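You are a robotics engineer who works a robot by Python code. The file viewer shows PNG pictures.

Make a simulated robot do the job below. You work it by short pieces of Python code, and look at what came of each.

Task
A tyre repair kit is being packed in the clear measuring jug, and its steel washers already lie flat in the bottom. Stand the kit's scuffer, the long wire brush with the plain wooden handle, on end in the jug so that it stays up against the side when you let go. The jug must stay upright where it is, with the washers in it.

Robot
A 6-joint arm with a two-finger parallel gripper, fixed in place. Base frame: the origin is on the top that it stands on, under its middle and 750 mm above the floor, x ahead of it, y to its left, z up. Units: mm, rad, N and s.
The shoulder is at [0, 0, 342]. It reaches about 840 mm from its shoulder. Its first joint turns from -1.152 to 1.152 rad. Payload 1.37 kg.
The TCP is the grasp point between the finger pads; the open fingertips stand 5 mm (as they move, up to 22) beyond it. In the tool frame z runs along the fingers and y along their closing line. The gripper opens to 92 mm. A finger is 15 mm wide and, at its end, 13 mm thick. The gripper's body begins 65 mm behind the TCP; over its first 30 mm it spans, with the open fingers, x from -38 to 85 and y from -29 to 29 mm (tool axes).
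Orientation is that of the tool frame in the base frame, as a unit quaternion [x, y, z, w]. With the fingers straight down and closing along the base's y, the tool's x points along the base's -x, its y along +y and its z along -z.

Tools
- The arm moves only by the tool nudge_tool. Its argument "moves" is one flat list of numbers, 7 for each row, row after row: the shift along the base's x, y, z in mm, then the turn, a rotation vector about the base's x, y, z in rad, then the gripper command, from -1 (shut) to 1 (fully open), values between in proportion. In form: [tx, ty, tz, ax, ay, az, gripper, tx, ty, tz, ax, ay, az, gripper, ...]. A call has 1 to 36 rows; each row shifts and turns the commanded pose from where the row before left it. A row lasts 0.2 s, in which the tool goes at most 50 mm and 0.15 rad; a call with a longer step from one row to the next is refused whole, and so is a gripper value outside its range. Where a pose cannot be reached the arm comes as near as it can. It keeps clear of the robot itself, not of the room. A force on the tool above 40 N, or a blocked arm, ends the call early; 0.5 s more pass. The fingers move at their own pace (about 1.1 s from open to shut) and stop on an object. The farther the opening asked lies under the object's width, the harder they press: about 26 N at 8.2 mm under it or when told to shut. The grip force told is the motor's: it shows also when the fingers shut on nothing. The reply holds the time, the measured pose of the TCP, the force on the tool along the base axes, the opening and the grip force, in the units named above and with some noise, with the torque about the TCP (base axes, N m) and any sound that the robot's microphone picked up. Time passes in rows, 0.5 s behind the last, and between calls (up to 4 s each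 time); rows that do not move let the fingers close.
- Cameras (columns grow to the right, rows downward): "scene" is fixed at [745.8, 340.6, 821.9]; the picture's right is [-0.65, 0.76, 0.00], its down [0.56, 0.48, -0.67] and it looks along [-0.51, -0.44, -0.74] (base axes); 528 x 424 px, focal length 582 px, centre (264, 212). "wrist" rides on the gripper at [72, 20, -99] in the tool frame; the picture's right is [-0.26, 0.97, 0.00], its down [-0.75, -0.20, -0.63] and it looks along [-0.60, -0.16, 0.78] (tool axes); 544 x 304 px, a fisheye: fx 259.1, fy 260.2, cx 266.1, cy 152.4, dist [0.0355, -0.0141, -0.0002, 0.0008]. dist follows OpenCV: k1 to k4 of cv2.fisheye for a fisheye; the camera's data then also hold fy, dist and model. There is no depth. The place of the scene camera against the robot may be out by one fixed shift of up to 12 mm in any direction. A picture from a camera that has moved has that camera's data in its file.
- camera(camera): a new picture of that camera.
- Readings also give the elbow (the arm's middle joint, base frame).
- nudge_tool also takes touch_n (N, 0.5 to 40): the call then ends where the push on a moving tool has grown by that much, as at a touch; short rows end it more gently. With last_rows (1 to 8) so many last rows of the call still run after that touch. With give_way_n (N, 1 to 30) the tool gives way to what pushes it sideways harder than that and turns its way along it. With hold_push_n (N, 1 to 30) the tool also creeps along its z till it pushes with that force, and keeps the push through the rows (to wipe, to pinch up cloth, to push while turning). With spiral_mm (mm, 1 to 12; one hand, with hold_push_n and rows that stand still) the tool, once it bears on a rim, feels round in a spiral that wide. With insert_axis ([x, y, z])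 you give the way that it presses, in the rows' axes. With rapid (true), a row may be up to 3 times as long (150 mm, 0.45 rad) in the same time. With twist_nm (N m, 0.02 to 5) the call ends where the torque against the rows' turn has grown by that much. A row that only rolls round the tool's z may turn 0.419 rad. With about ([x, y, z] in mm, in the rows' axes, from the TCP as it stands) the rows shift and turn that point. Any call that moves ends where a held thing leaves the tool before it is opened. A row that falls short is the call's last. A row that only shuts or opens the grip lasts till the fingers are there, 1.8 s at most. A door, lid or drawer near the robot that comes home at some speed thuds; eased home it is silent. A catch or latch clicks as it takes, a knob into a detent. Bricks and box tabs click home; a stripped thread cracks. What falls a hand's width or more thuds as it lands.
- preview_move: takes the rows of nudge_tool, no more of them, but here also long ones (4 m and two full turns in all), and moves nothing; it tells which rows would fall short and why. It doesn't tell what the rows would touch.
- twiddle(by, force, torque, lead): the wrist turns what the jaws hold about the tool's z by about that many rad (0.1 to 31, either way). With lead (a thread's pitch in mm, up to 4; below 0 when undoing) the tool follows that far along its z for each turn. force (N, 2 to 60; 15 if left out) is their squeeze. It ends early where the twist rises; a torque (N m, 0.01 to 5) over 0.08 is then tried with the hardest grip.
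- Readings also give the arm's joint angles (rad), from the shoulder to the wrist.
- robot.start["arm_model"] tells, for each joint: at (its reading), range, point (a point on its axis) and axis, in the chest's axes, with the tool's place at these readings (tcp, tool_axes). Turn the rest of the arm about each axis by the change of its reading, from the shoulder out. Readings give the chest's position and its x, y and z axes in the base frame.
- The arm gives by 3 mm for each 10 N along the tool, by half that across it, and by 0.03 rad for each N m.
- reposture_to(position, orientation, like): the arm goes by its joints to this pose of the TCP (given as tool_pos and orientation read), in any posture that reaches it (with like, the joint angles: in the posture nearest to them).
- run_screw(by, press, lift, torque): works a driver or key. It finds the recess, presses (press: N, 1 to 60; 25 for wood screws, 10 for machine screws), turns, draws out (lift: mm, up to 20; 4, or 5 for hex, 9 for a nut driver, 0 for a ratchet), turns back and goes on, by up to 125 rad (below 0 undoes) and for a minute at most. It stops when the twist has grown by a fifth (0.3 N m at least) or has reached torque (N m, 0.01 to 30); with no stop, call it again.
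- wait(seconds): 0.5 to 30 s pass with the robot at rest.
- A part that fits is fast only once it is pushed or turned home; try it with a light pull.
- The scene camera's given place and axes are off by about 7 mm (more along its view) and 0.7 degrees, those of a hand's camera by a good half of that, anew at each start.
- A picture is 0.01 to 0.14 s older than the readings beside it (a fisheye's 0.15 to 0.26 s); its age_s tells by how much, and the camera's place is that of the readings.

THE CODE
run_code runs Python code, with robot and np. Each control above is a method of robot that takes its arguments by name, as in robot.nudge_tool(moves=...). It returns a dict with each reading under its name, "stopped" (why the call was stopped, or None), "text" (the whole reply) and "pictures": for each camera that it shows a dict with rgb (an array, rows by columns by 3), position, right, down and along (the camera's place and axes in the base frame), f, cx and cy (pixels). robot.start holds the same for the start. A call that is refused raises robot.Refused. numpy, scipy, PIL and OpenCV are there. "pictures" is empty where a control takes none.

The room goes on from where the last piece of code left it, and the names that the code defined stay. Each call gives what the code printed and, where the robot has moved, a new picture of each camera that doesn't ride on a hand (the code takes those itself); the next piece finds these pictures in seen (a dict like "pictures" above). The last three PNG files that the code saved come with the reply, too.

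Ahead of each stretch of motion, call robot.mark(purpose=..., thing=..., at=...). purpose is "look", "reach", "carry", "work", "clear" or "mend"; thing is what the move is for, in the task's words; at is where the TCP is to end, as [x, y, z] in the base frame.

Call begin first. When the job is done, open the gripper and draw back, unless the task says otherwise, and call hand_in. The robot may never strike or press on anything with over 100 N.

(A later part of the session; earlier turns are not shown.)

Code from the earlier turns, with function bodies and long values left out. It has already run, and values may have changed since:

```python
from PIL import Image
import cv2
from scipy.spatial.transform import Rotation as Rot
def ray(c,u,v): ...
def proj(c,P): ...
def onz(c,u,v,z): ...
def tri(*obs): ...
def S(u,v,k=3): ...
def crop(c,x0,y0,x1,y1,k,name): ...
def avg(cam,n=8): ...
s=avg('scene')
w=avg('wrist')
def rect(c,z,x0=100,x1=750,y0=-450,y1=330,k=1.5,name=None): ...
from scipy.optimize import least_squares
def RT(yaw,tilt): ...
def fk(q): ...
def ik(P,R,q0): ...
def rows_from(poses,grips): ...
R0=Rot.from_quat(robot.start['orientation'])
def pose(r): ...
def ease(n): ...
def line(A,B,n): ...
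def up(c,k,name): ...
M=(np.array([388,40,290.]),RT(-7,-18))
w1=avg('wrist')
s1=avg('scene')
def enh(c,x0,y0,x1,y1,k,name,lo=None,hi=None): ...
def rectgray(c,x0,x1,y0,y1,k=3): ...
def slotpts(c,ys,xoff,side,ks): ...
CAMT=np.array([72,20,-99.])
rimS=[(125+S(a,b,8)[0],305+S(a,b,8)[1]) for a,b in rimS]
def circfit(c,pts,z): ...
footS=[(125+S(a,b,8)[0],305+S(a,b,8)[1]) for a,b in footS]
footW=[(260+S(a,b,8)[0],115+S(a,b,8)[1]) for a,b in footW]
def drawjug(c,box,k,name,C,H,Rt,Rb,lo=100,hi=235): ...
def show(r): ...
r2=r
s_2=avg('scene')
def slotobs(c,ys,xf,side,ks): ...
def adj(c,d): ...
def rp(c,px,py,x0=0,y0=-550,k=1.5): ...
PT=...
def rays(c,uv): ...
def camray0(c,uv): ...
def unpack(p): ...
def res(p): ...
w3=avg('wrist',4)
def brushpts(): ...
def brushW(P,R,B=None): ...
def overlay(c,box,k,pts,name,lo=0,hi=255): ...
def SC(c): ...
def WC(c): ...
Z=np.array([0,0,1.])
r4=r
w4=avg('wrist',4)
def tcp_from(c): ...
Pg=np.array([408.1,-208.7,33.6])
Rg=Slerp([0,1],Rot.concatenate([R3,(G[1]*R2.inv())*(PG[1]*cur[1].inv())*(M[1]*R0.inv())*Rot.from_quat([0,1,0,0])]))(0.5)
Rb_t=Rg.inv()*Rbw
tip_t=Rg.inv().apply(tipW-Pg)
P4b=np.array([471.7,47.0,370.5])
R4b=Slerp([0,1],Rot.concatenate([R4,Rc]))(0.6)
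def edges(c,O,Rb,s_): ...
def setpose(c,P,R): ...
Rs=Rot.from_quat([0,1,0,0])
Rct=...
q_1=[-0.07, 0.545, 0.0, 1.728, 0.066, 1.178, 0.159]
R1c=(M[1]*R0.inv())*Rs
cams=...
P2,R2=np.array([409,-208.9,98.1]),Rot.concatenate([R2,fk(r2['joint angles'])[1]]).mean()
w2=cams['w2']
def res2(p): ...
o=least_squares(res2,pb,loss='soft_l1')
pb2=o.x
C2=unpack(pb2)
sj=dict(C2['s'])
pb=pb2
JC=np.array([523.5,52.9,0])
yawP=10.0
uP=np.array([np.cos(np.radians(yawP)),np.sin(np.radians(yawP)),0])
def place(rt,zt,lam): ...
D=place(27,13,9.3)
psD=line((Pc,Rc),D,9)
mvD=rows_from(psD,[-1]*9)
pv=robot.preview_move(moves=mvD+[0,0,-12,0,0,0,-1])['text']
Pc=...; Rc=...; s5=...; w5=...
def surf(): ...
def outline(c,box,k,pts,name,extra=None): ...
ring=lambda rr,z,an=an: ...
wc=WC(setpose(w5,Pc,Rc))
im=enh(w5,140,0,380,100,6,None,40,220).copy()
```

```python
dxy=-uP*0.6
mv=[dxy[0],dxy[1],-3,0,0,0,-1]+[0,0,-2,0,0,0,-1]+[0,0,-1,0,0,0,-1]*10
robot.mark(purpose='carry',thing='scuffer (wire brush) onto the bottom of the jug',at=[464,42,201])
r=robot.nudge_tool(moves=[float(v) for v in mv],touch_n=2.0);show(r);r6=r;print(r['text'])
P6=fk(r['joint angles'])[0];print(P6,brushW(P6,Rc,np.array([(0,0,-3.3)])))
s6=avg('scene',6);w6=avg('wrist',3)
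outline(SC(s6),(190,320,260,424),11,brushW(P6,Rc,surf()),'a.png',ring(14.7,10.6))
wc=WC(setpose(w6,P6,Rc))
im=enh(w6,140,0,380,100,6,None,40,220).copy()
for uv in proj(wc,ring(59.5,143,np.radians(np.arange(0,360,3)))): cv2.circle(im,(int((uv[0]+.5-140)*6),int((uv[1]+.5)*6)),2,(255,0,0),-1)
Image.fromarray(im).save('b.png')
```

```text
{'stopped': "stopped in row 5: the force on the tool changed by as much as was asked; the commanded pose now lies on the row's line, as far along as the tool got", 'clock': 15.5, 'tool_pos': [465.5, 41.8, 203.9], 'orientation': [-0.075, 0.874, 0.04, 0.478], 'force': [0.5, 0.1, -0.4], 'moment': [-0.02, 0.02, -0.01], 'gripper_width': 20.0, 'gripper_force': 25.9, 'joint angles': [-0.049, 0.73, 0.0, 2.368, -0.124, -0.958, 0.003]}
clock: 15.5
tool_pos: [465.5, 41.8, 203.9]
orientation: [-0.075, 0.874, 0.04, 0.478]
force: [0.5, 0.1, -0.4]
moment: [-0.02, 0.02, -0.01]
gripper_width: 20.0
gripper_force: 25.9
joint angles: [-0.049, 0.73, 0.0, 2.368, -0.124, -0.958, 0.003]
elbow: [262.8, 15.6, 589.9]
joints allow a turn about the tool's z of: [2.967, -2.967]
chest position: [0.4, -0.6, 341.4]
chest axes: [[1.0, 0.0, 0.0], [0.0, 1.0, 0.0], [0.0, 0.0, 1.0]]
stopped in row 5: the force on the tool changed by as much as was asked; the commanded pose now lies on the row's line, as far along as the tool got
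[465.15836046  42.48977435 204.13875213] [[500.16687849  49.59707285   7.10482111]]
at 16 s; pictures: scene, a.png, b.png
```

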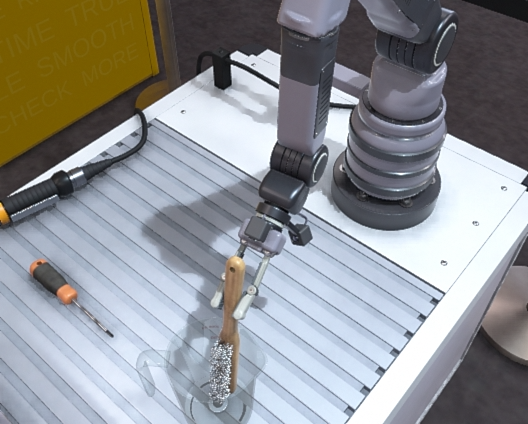

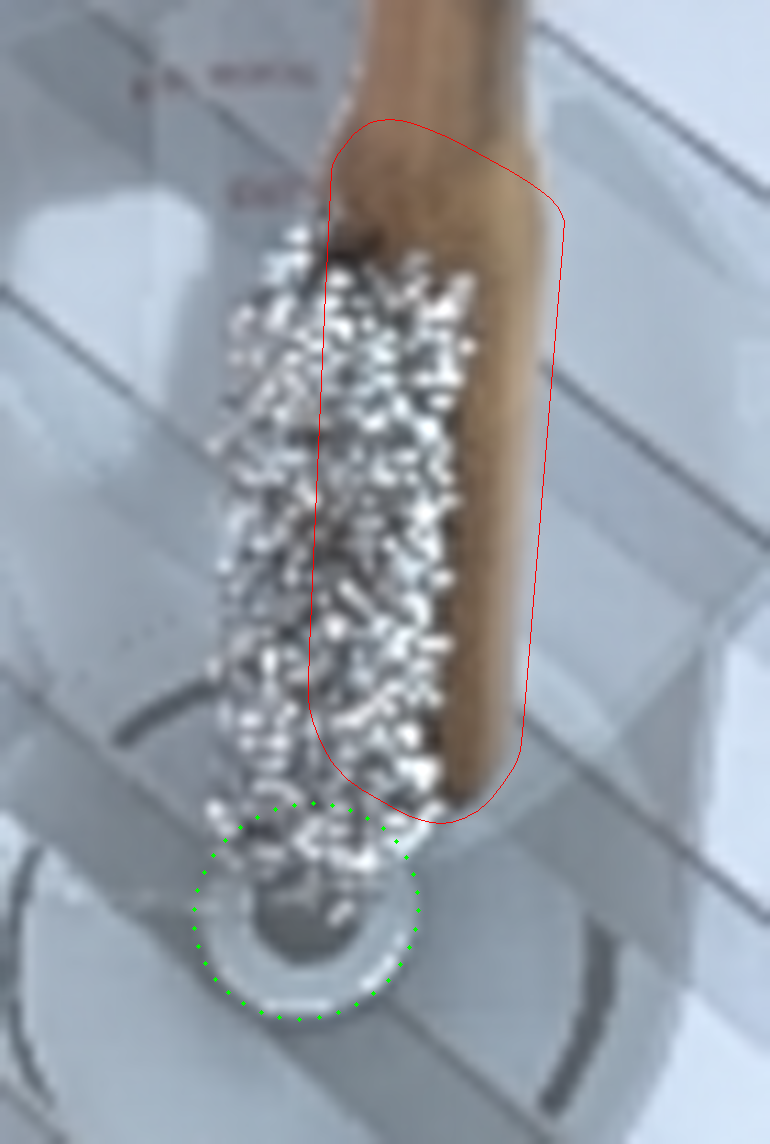

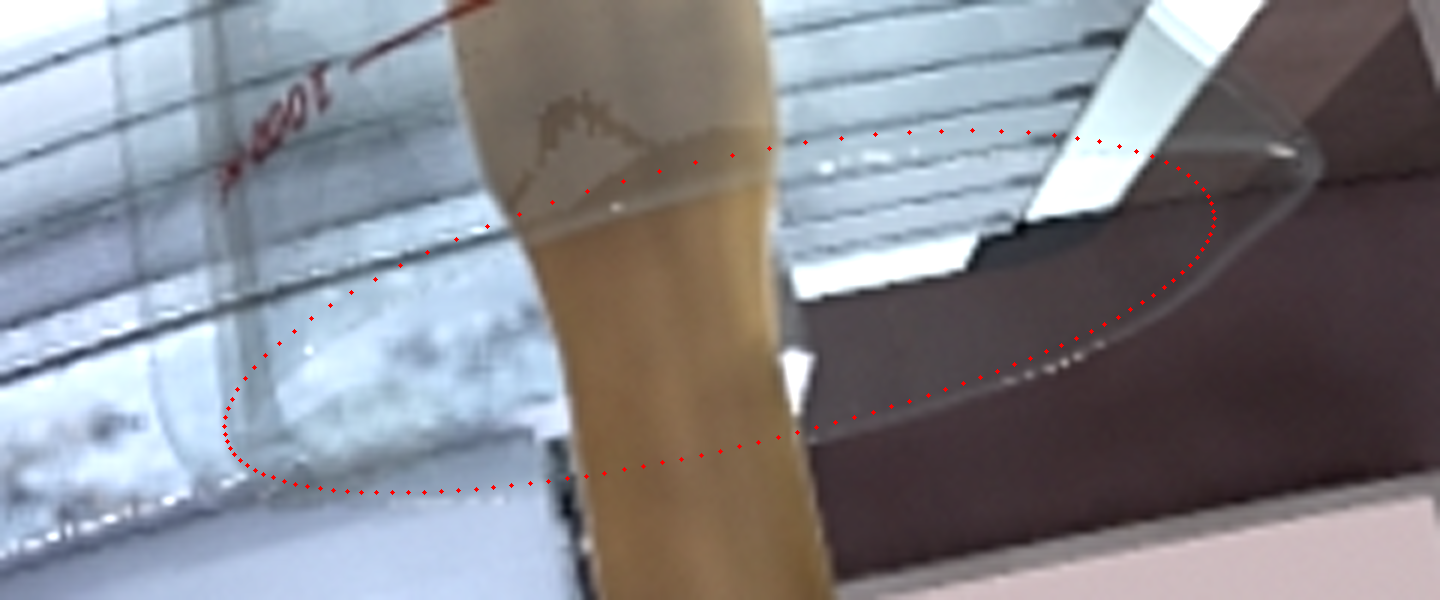

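```python
Pc=np.array([464.8,41.6,203.2])
E=(np.array([405,31,305.]),RT(yawP,47))
psE=line((Pc,Rc),E,6)
psE=[(p-uP*12*np.sin(np.pi*t),rr) for (p,rr),t in zip(psE,ease(6))]
Pf,Rf=place(27,6,10.6);BW=brushW(Pf,Rf,np.array([(s_,0,8.5) for s_ in range(140,271,10)]))
for p,rr in psE:
    bt=rr.inv().apply(BW-p);print(p.round(),'handle end in tool',bt[-1].round(),'min z',bt[:,2].min().round(),ik(p,rr,r6['joint angles']).round(2))
mvO=[0,0,0,0,0,0,-0.45, 0,0,0,0,0,0,-0.1, 0,0,0,0,0,0,0.2]
mvE=rows_from(psE,[0.3,0.4,0.5,0.6,0.6,0.6])
pv=robot.preview_move(moves=mvO+mvE)['text'];print(pv)
robot.mark(purpose='clear',thing='scuffer (wire brush)',at=[405,31,305])
r=robot.nudge_tool(moves=mvO);show(r);print(r['text'][-200:])
s7=avg('scene',6);w7=avg('wrist',3)
crop(s7,130,230,310,424,6,'a.png');up(w7,2,'b.png')
```

```text
[465.  42. 203.] handle end in tool [-42.   1. -57.] min z -57.0 [-0.04  0.73 -0.    2.37 -0.13 -0.96  0.01]
[455.  40. 214.] handle end in tool [-38.   1. -44.] min z -44.0 [-0.04  0.68 -0.    2.4  -0.14 -0.92  0.01]
[439.  37. 232.] handle end in tool [-32.   1. -21.] min z -21.0 [-0.03  0.59  0.    2.45 -0.15 -0.85  0.02]
[423.  34. 254.] handle end in tool [-23.   1.   4.] min z 4.0 [-0.03  0.48  0.    2.48 -0.17 -0.74  0.04]
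[413.  32. 276.] handle end in tool [-13.   1.  25.] min z 25.0 [-0.02  0.38  0.    2.49 -0.2  -0.6   0.07]
[407.  31. 295.] handle end in tool [-4.  1. 41.] min z 41.0 [-0.02  0.3   0.    2.47 -0.25 -0.47  0.12]
[405.  31. 305.] handle end in tool [ 2.  1. 50.] min z 50.0 [-0.02  0.26  0.    2.46 -0.29 -0.4   0.16]
every row is in reach
{'stopped': None, 'clock': 16.9, 'tool_pos': [465.4, 41.8, 203.9], 'orientation': [-0.075, 0.874, 0.04, 0.478], 'force': [0.5, 0.2, 0.2], 'moment': [0.01, 0.03, 0.0], 'gripper_width': 54.7, 'gripper_force': 0.0, 'joint angles': [-0.049, 0.73, 0.0, 2.368, -0.124, -0.958, 0.003]}
-0.958, 0.003]
elbow: [262.8, 15.6, 589.9]
joints allow a turn about the tool's z of: [2.967, -2.967]
chest position: [0.4, -0.6, 341.4]
chest axes: [[1.0, 0.0, 0.0], [0.0, 1.0, 0.0], [0.0, 0.0, 1.0]]
at 17 s; pictures: scene, a.png, b.png
```

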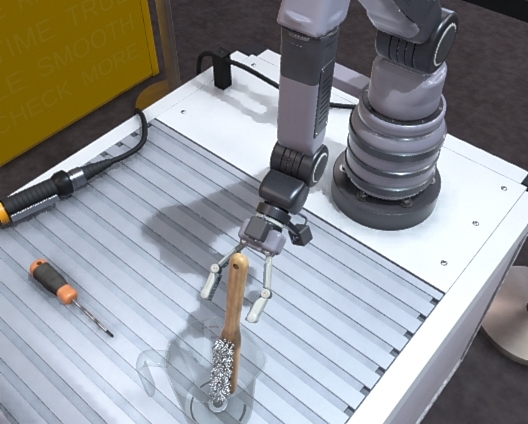

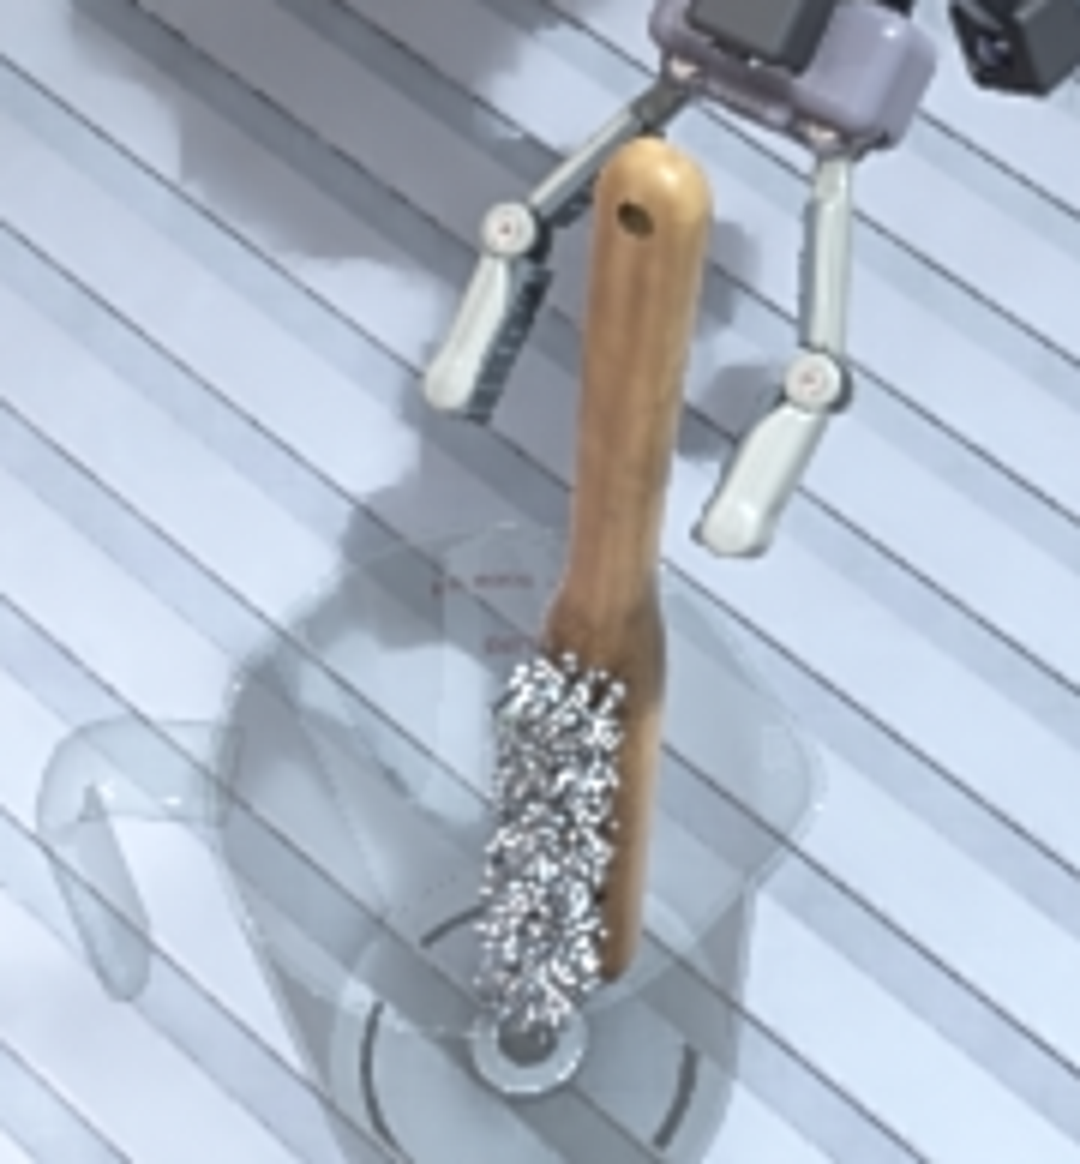

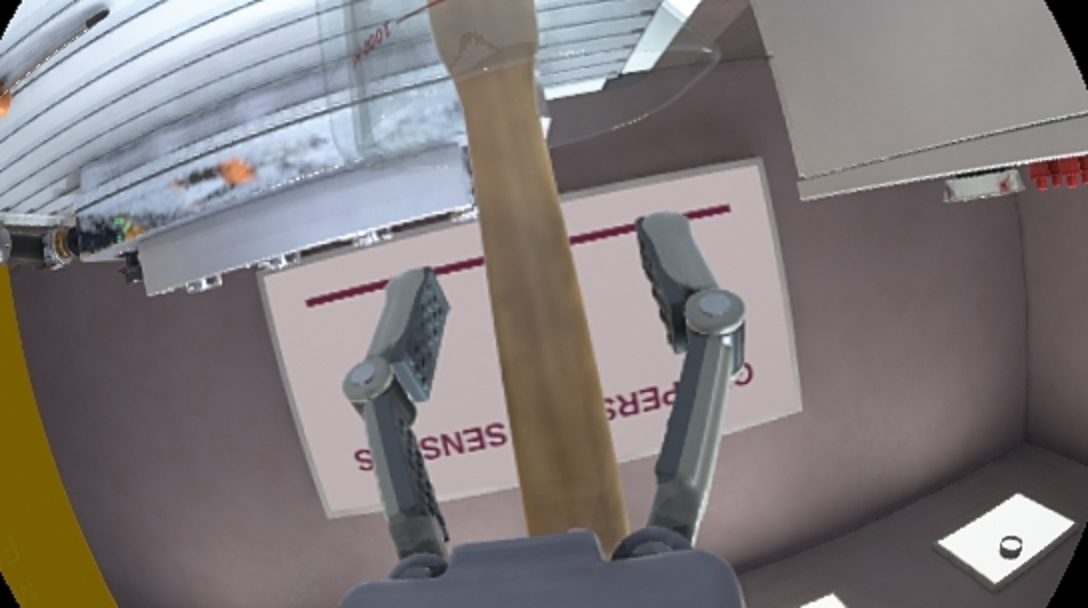

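```python
robot.mark(purpose='clear',thing='scuffer (wire brush)',at=[405,31,305])
r=robot.nudge_tool(moves=rows_from(psE,[0.35,0.5,0.7,0.9,1,1]));show(r)
s8=avg('scene',8);w8=avg('wrist',4)
r=robot.wait(seconds=4);show(r)
s9=avg('scene',8);w9=avg('wrist',4)
box=(130,230,310,424)
ims=[enh(c,*box,4,None,0,255) for c in (s7,s8,s9)];Image.fromarray(np.hstack(ims)).save('a.png');up(w9,2,'b.png')
def wood(c,b):
    f=c['rgb'][b[1]:b[3],b[0]:b[2]].astype(float);m=np.clip(f[...,0]-f[...,2]-10,0,30);yy,xx=np.indices(m.shape);return round((m*xx).sum()/m.sum(),2),round((m*yy).sum()/m.sum(),2)
print([wood(c,(215,280,260,335)) for c in (s7,s8,s9)],[wood(c,(200,0,380,304)) for c in (w8,w9)])
d=np.abs(s9['rgb'].astype(int)-s['rgb'].astype(int)).max(2);Image.fromarray(np.clip(d*5,0,255).astype(np.uint8)).resize((1056,848)).save('c.png')
```

```text
{'stopped': None, 'clock': 18.6, 'tool_pos': [405.9, 31.4, 307.1], 'orientation': [-0.08, 0.913, 0.036, 0.398], 'force': [0.4, 0.6, 0.3], 'moment': [0.02, -0.01, -0.04], 'gripper_width': 91.5, 'gripper_force': 0.0, 'joint angles': [-0.024, 0.253, 0.0, 2.452, -0.293, -0.394, 0.173]}
{'stopped': None, 'clock': 22.6, 'tool_pos': [405.7, 31.7, 306.9], 'orientation': [-0.08, 0.913, 0.037, 0.398], 'force': [0.7, 0.1, -0.2], 'moment': [0.02, 0.0, -0.04], 'gripper_width': 91.5, 'gripper_force': 0.0, 'joint angles': [-0.026, 0.255, 0.0, 2.454, -0.291, -0.398, 0.169]}
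[(np.float64(18.13), np.float64(25.89)), (np.float64(18.32), np.float64(26.58)), (np.float64(18.32), np.float64(26.56))] [(np.float64(66.22), np.float64(98.07)), (np.float64(68.05), np.float64(108.64))]
at 23 s; pictures: scene, b.png, c.png
```

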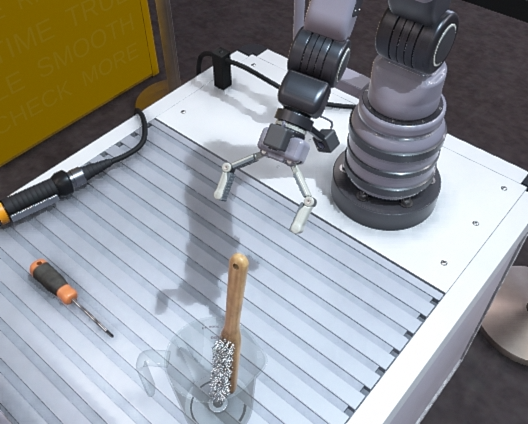

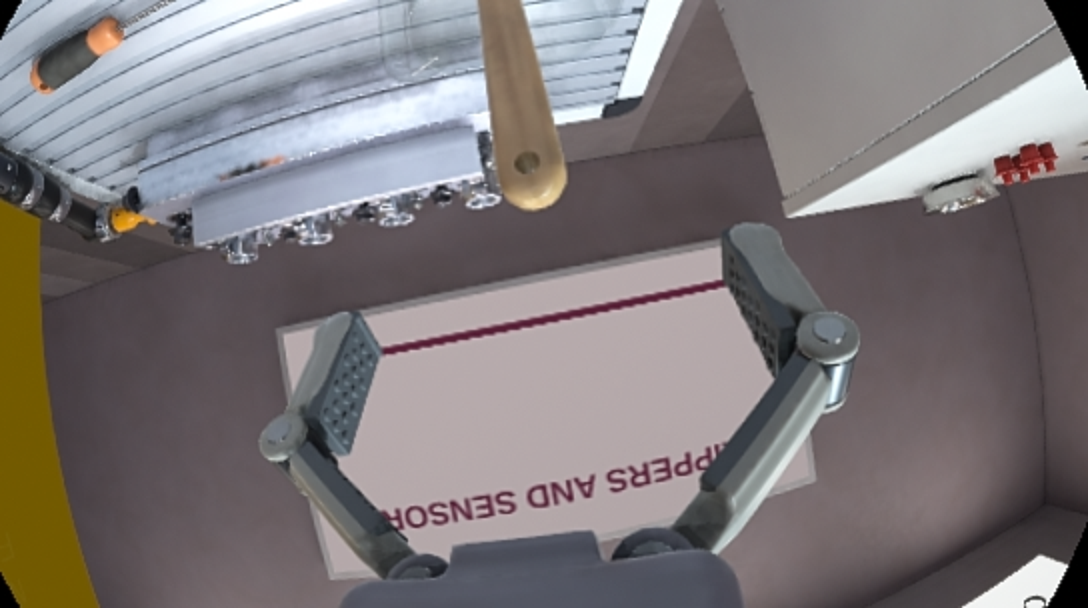

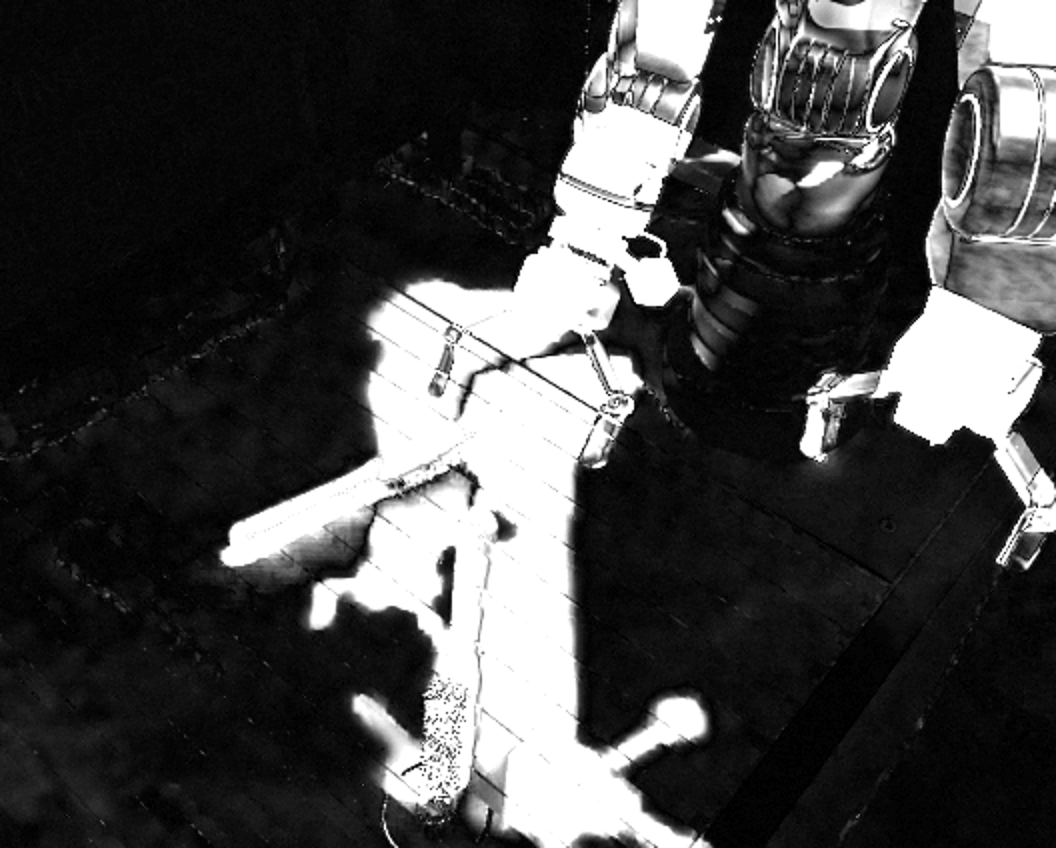

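```python
box=(130,240,280,424)
ims=[enh(c,*box,4,None,0,255) for c in (s_2,s8,s9)];Image.fromarray(np.hstack(ims)).save('e.png')
ims=[enh(c,200,0,330,130,6,None,0,255) for c in (w8,w9)];Image.fromarray(np.hstack(ims)).save('f.png')
def shift(a,b,bx):
    A=a['rgb'][bx[1]:bx[3],bx[0]:bx[2]].mean(2).astype(np.float32);B=b['rgb'][bx[1]:bx[3],bx[0]:bx[2]].mean(2).astype(np.float32)
    W=np.eye(2,3,dtype=np.float32);cc,W=cv2.findTransformECC(A,B,W,cv2.MOTION_TRANSLATION);return W[:,2].round(2),round(cc,3)
print('handle end, wrist',shift(w8,w9,(252,65,280,100)),'scene',shift(s8,s9,(228,252,250,275)),'foot',shift(s8,s9,(205,360,242,412)))
X=tri((SC(s9),130+S(634,217,6)[0],230+S(634,217,6)[1]),(WC(setpose(w9,np.array([405.5,31.4,306.5]),E[1])),*S(527,162,2)));print(X)
v=X[0]-np.array([500.2,49,6]);print('lean',np.degrees(np.arccos(v[2]/np.linalg.norm(v))))
```

```text
handle end, wrist (array([-0.17,  0.12], dtype=float32), 0.984) scene (array([0.03, 0.03], dtype=float32), 0.998) foot (array([-0.  ,  0.02], dtype=float32), 1.0)
(array([453.3,  38. , 253.7]), [0.5, 0.5])
lean 11.005506951234466
at 23 s; pictures: e.png, f.png
```

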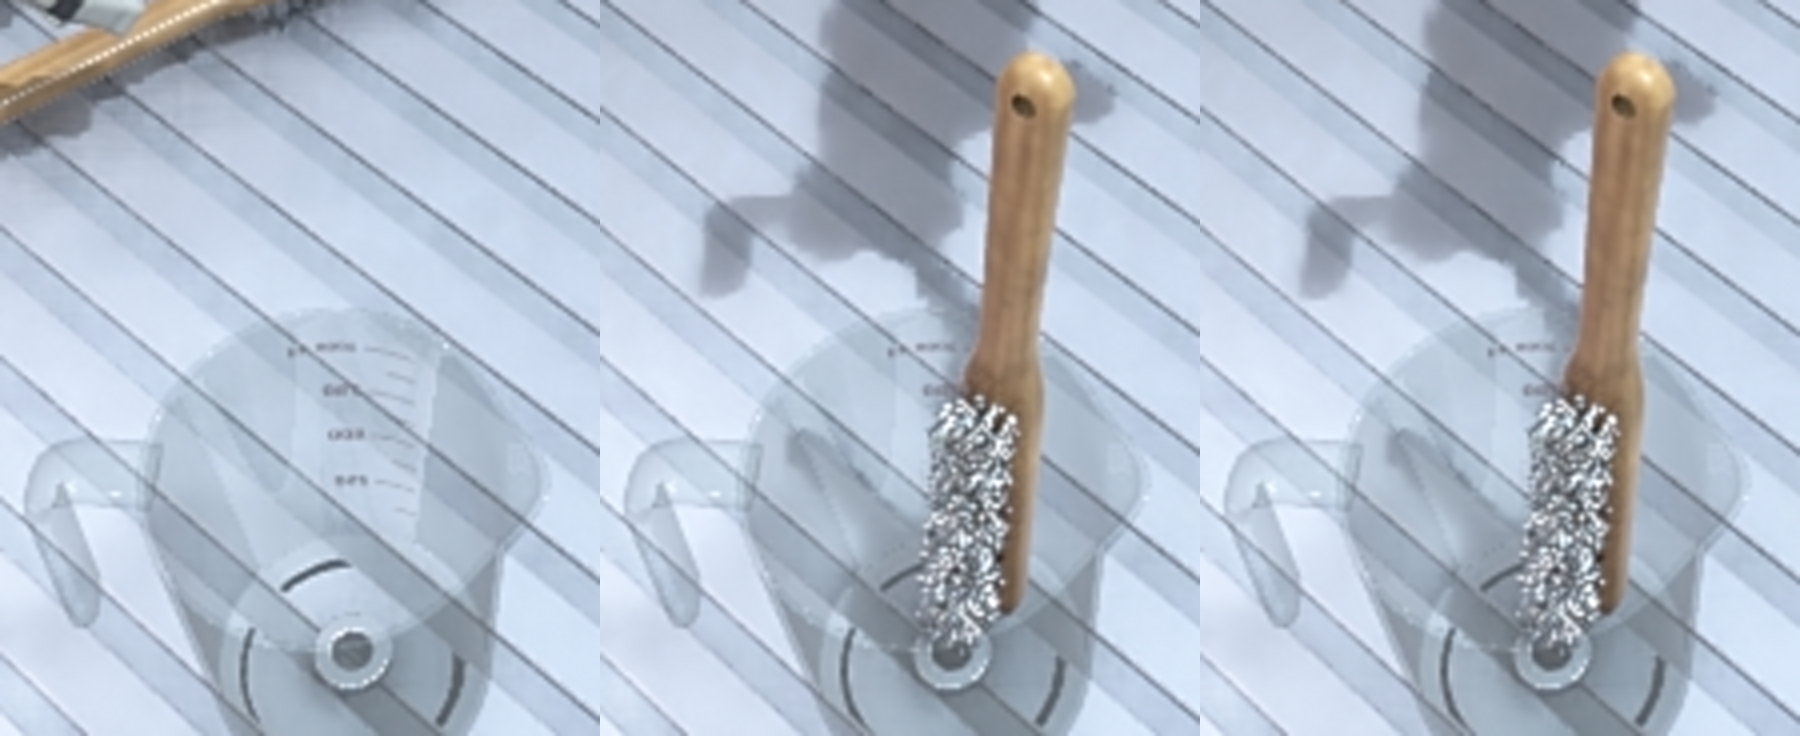

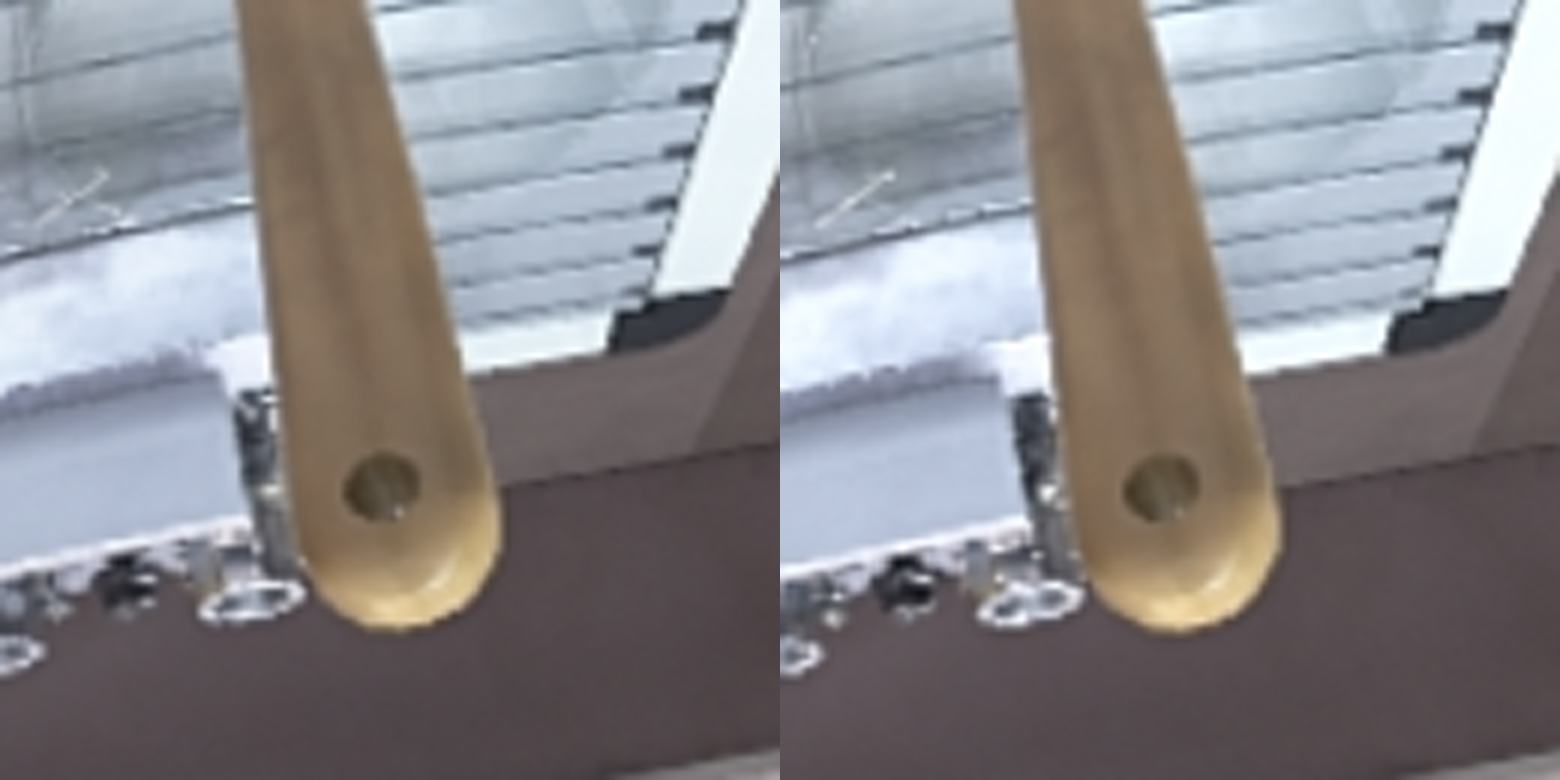

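Request:
hand_in()

```text
Handed in.
```

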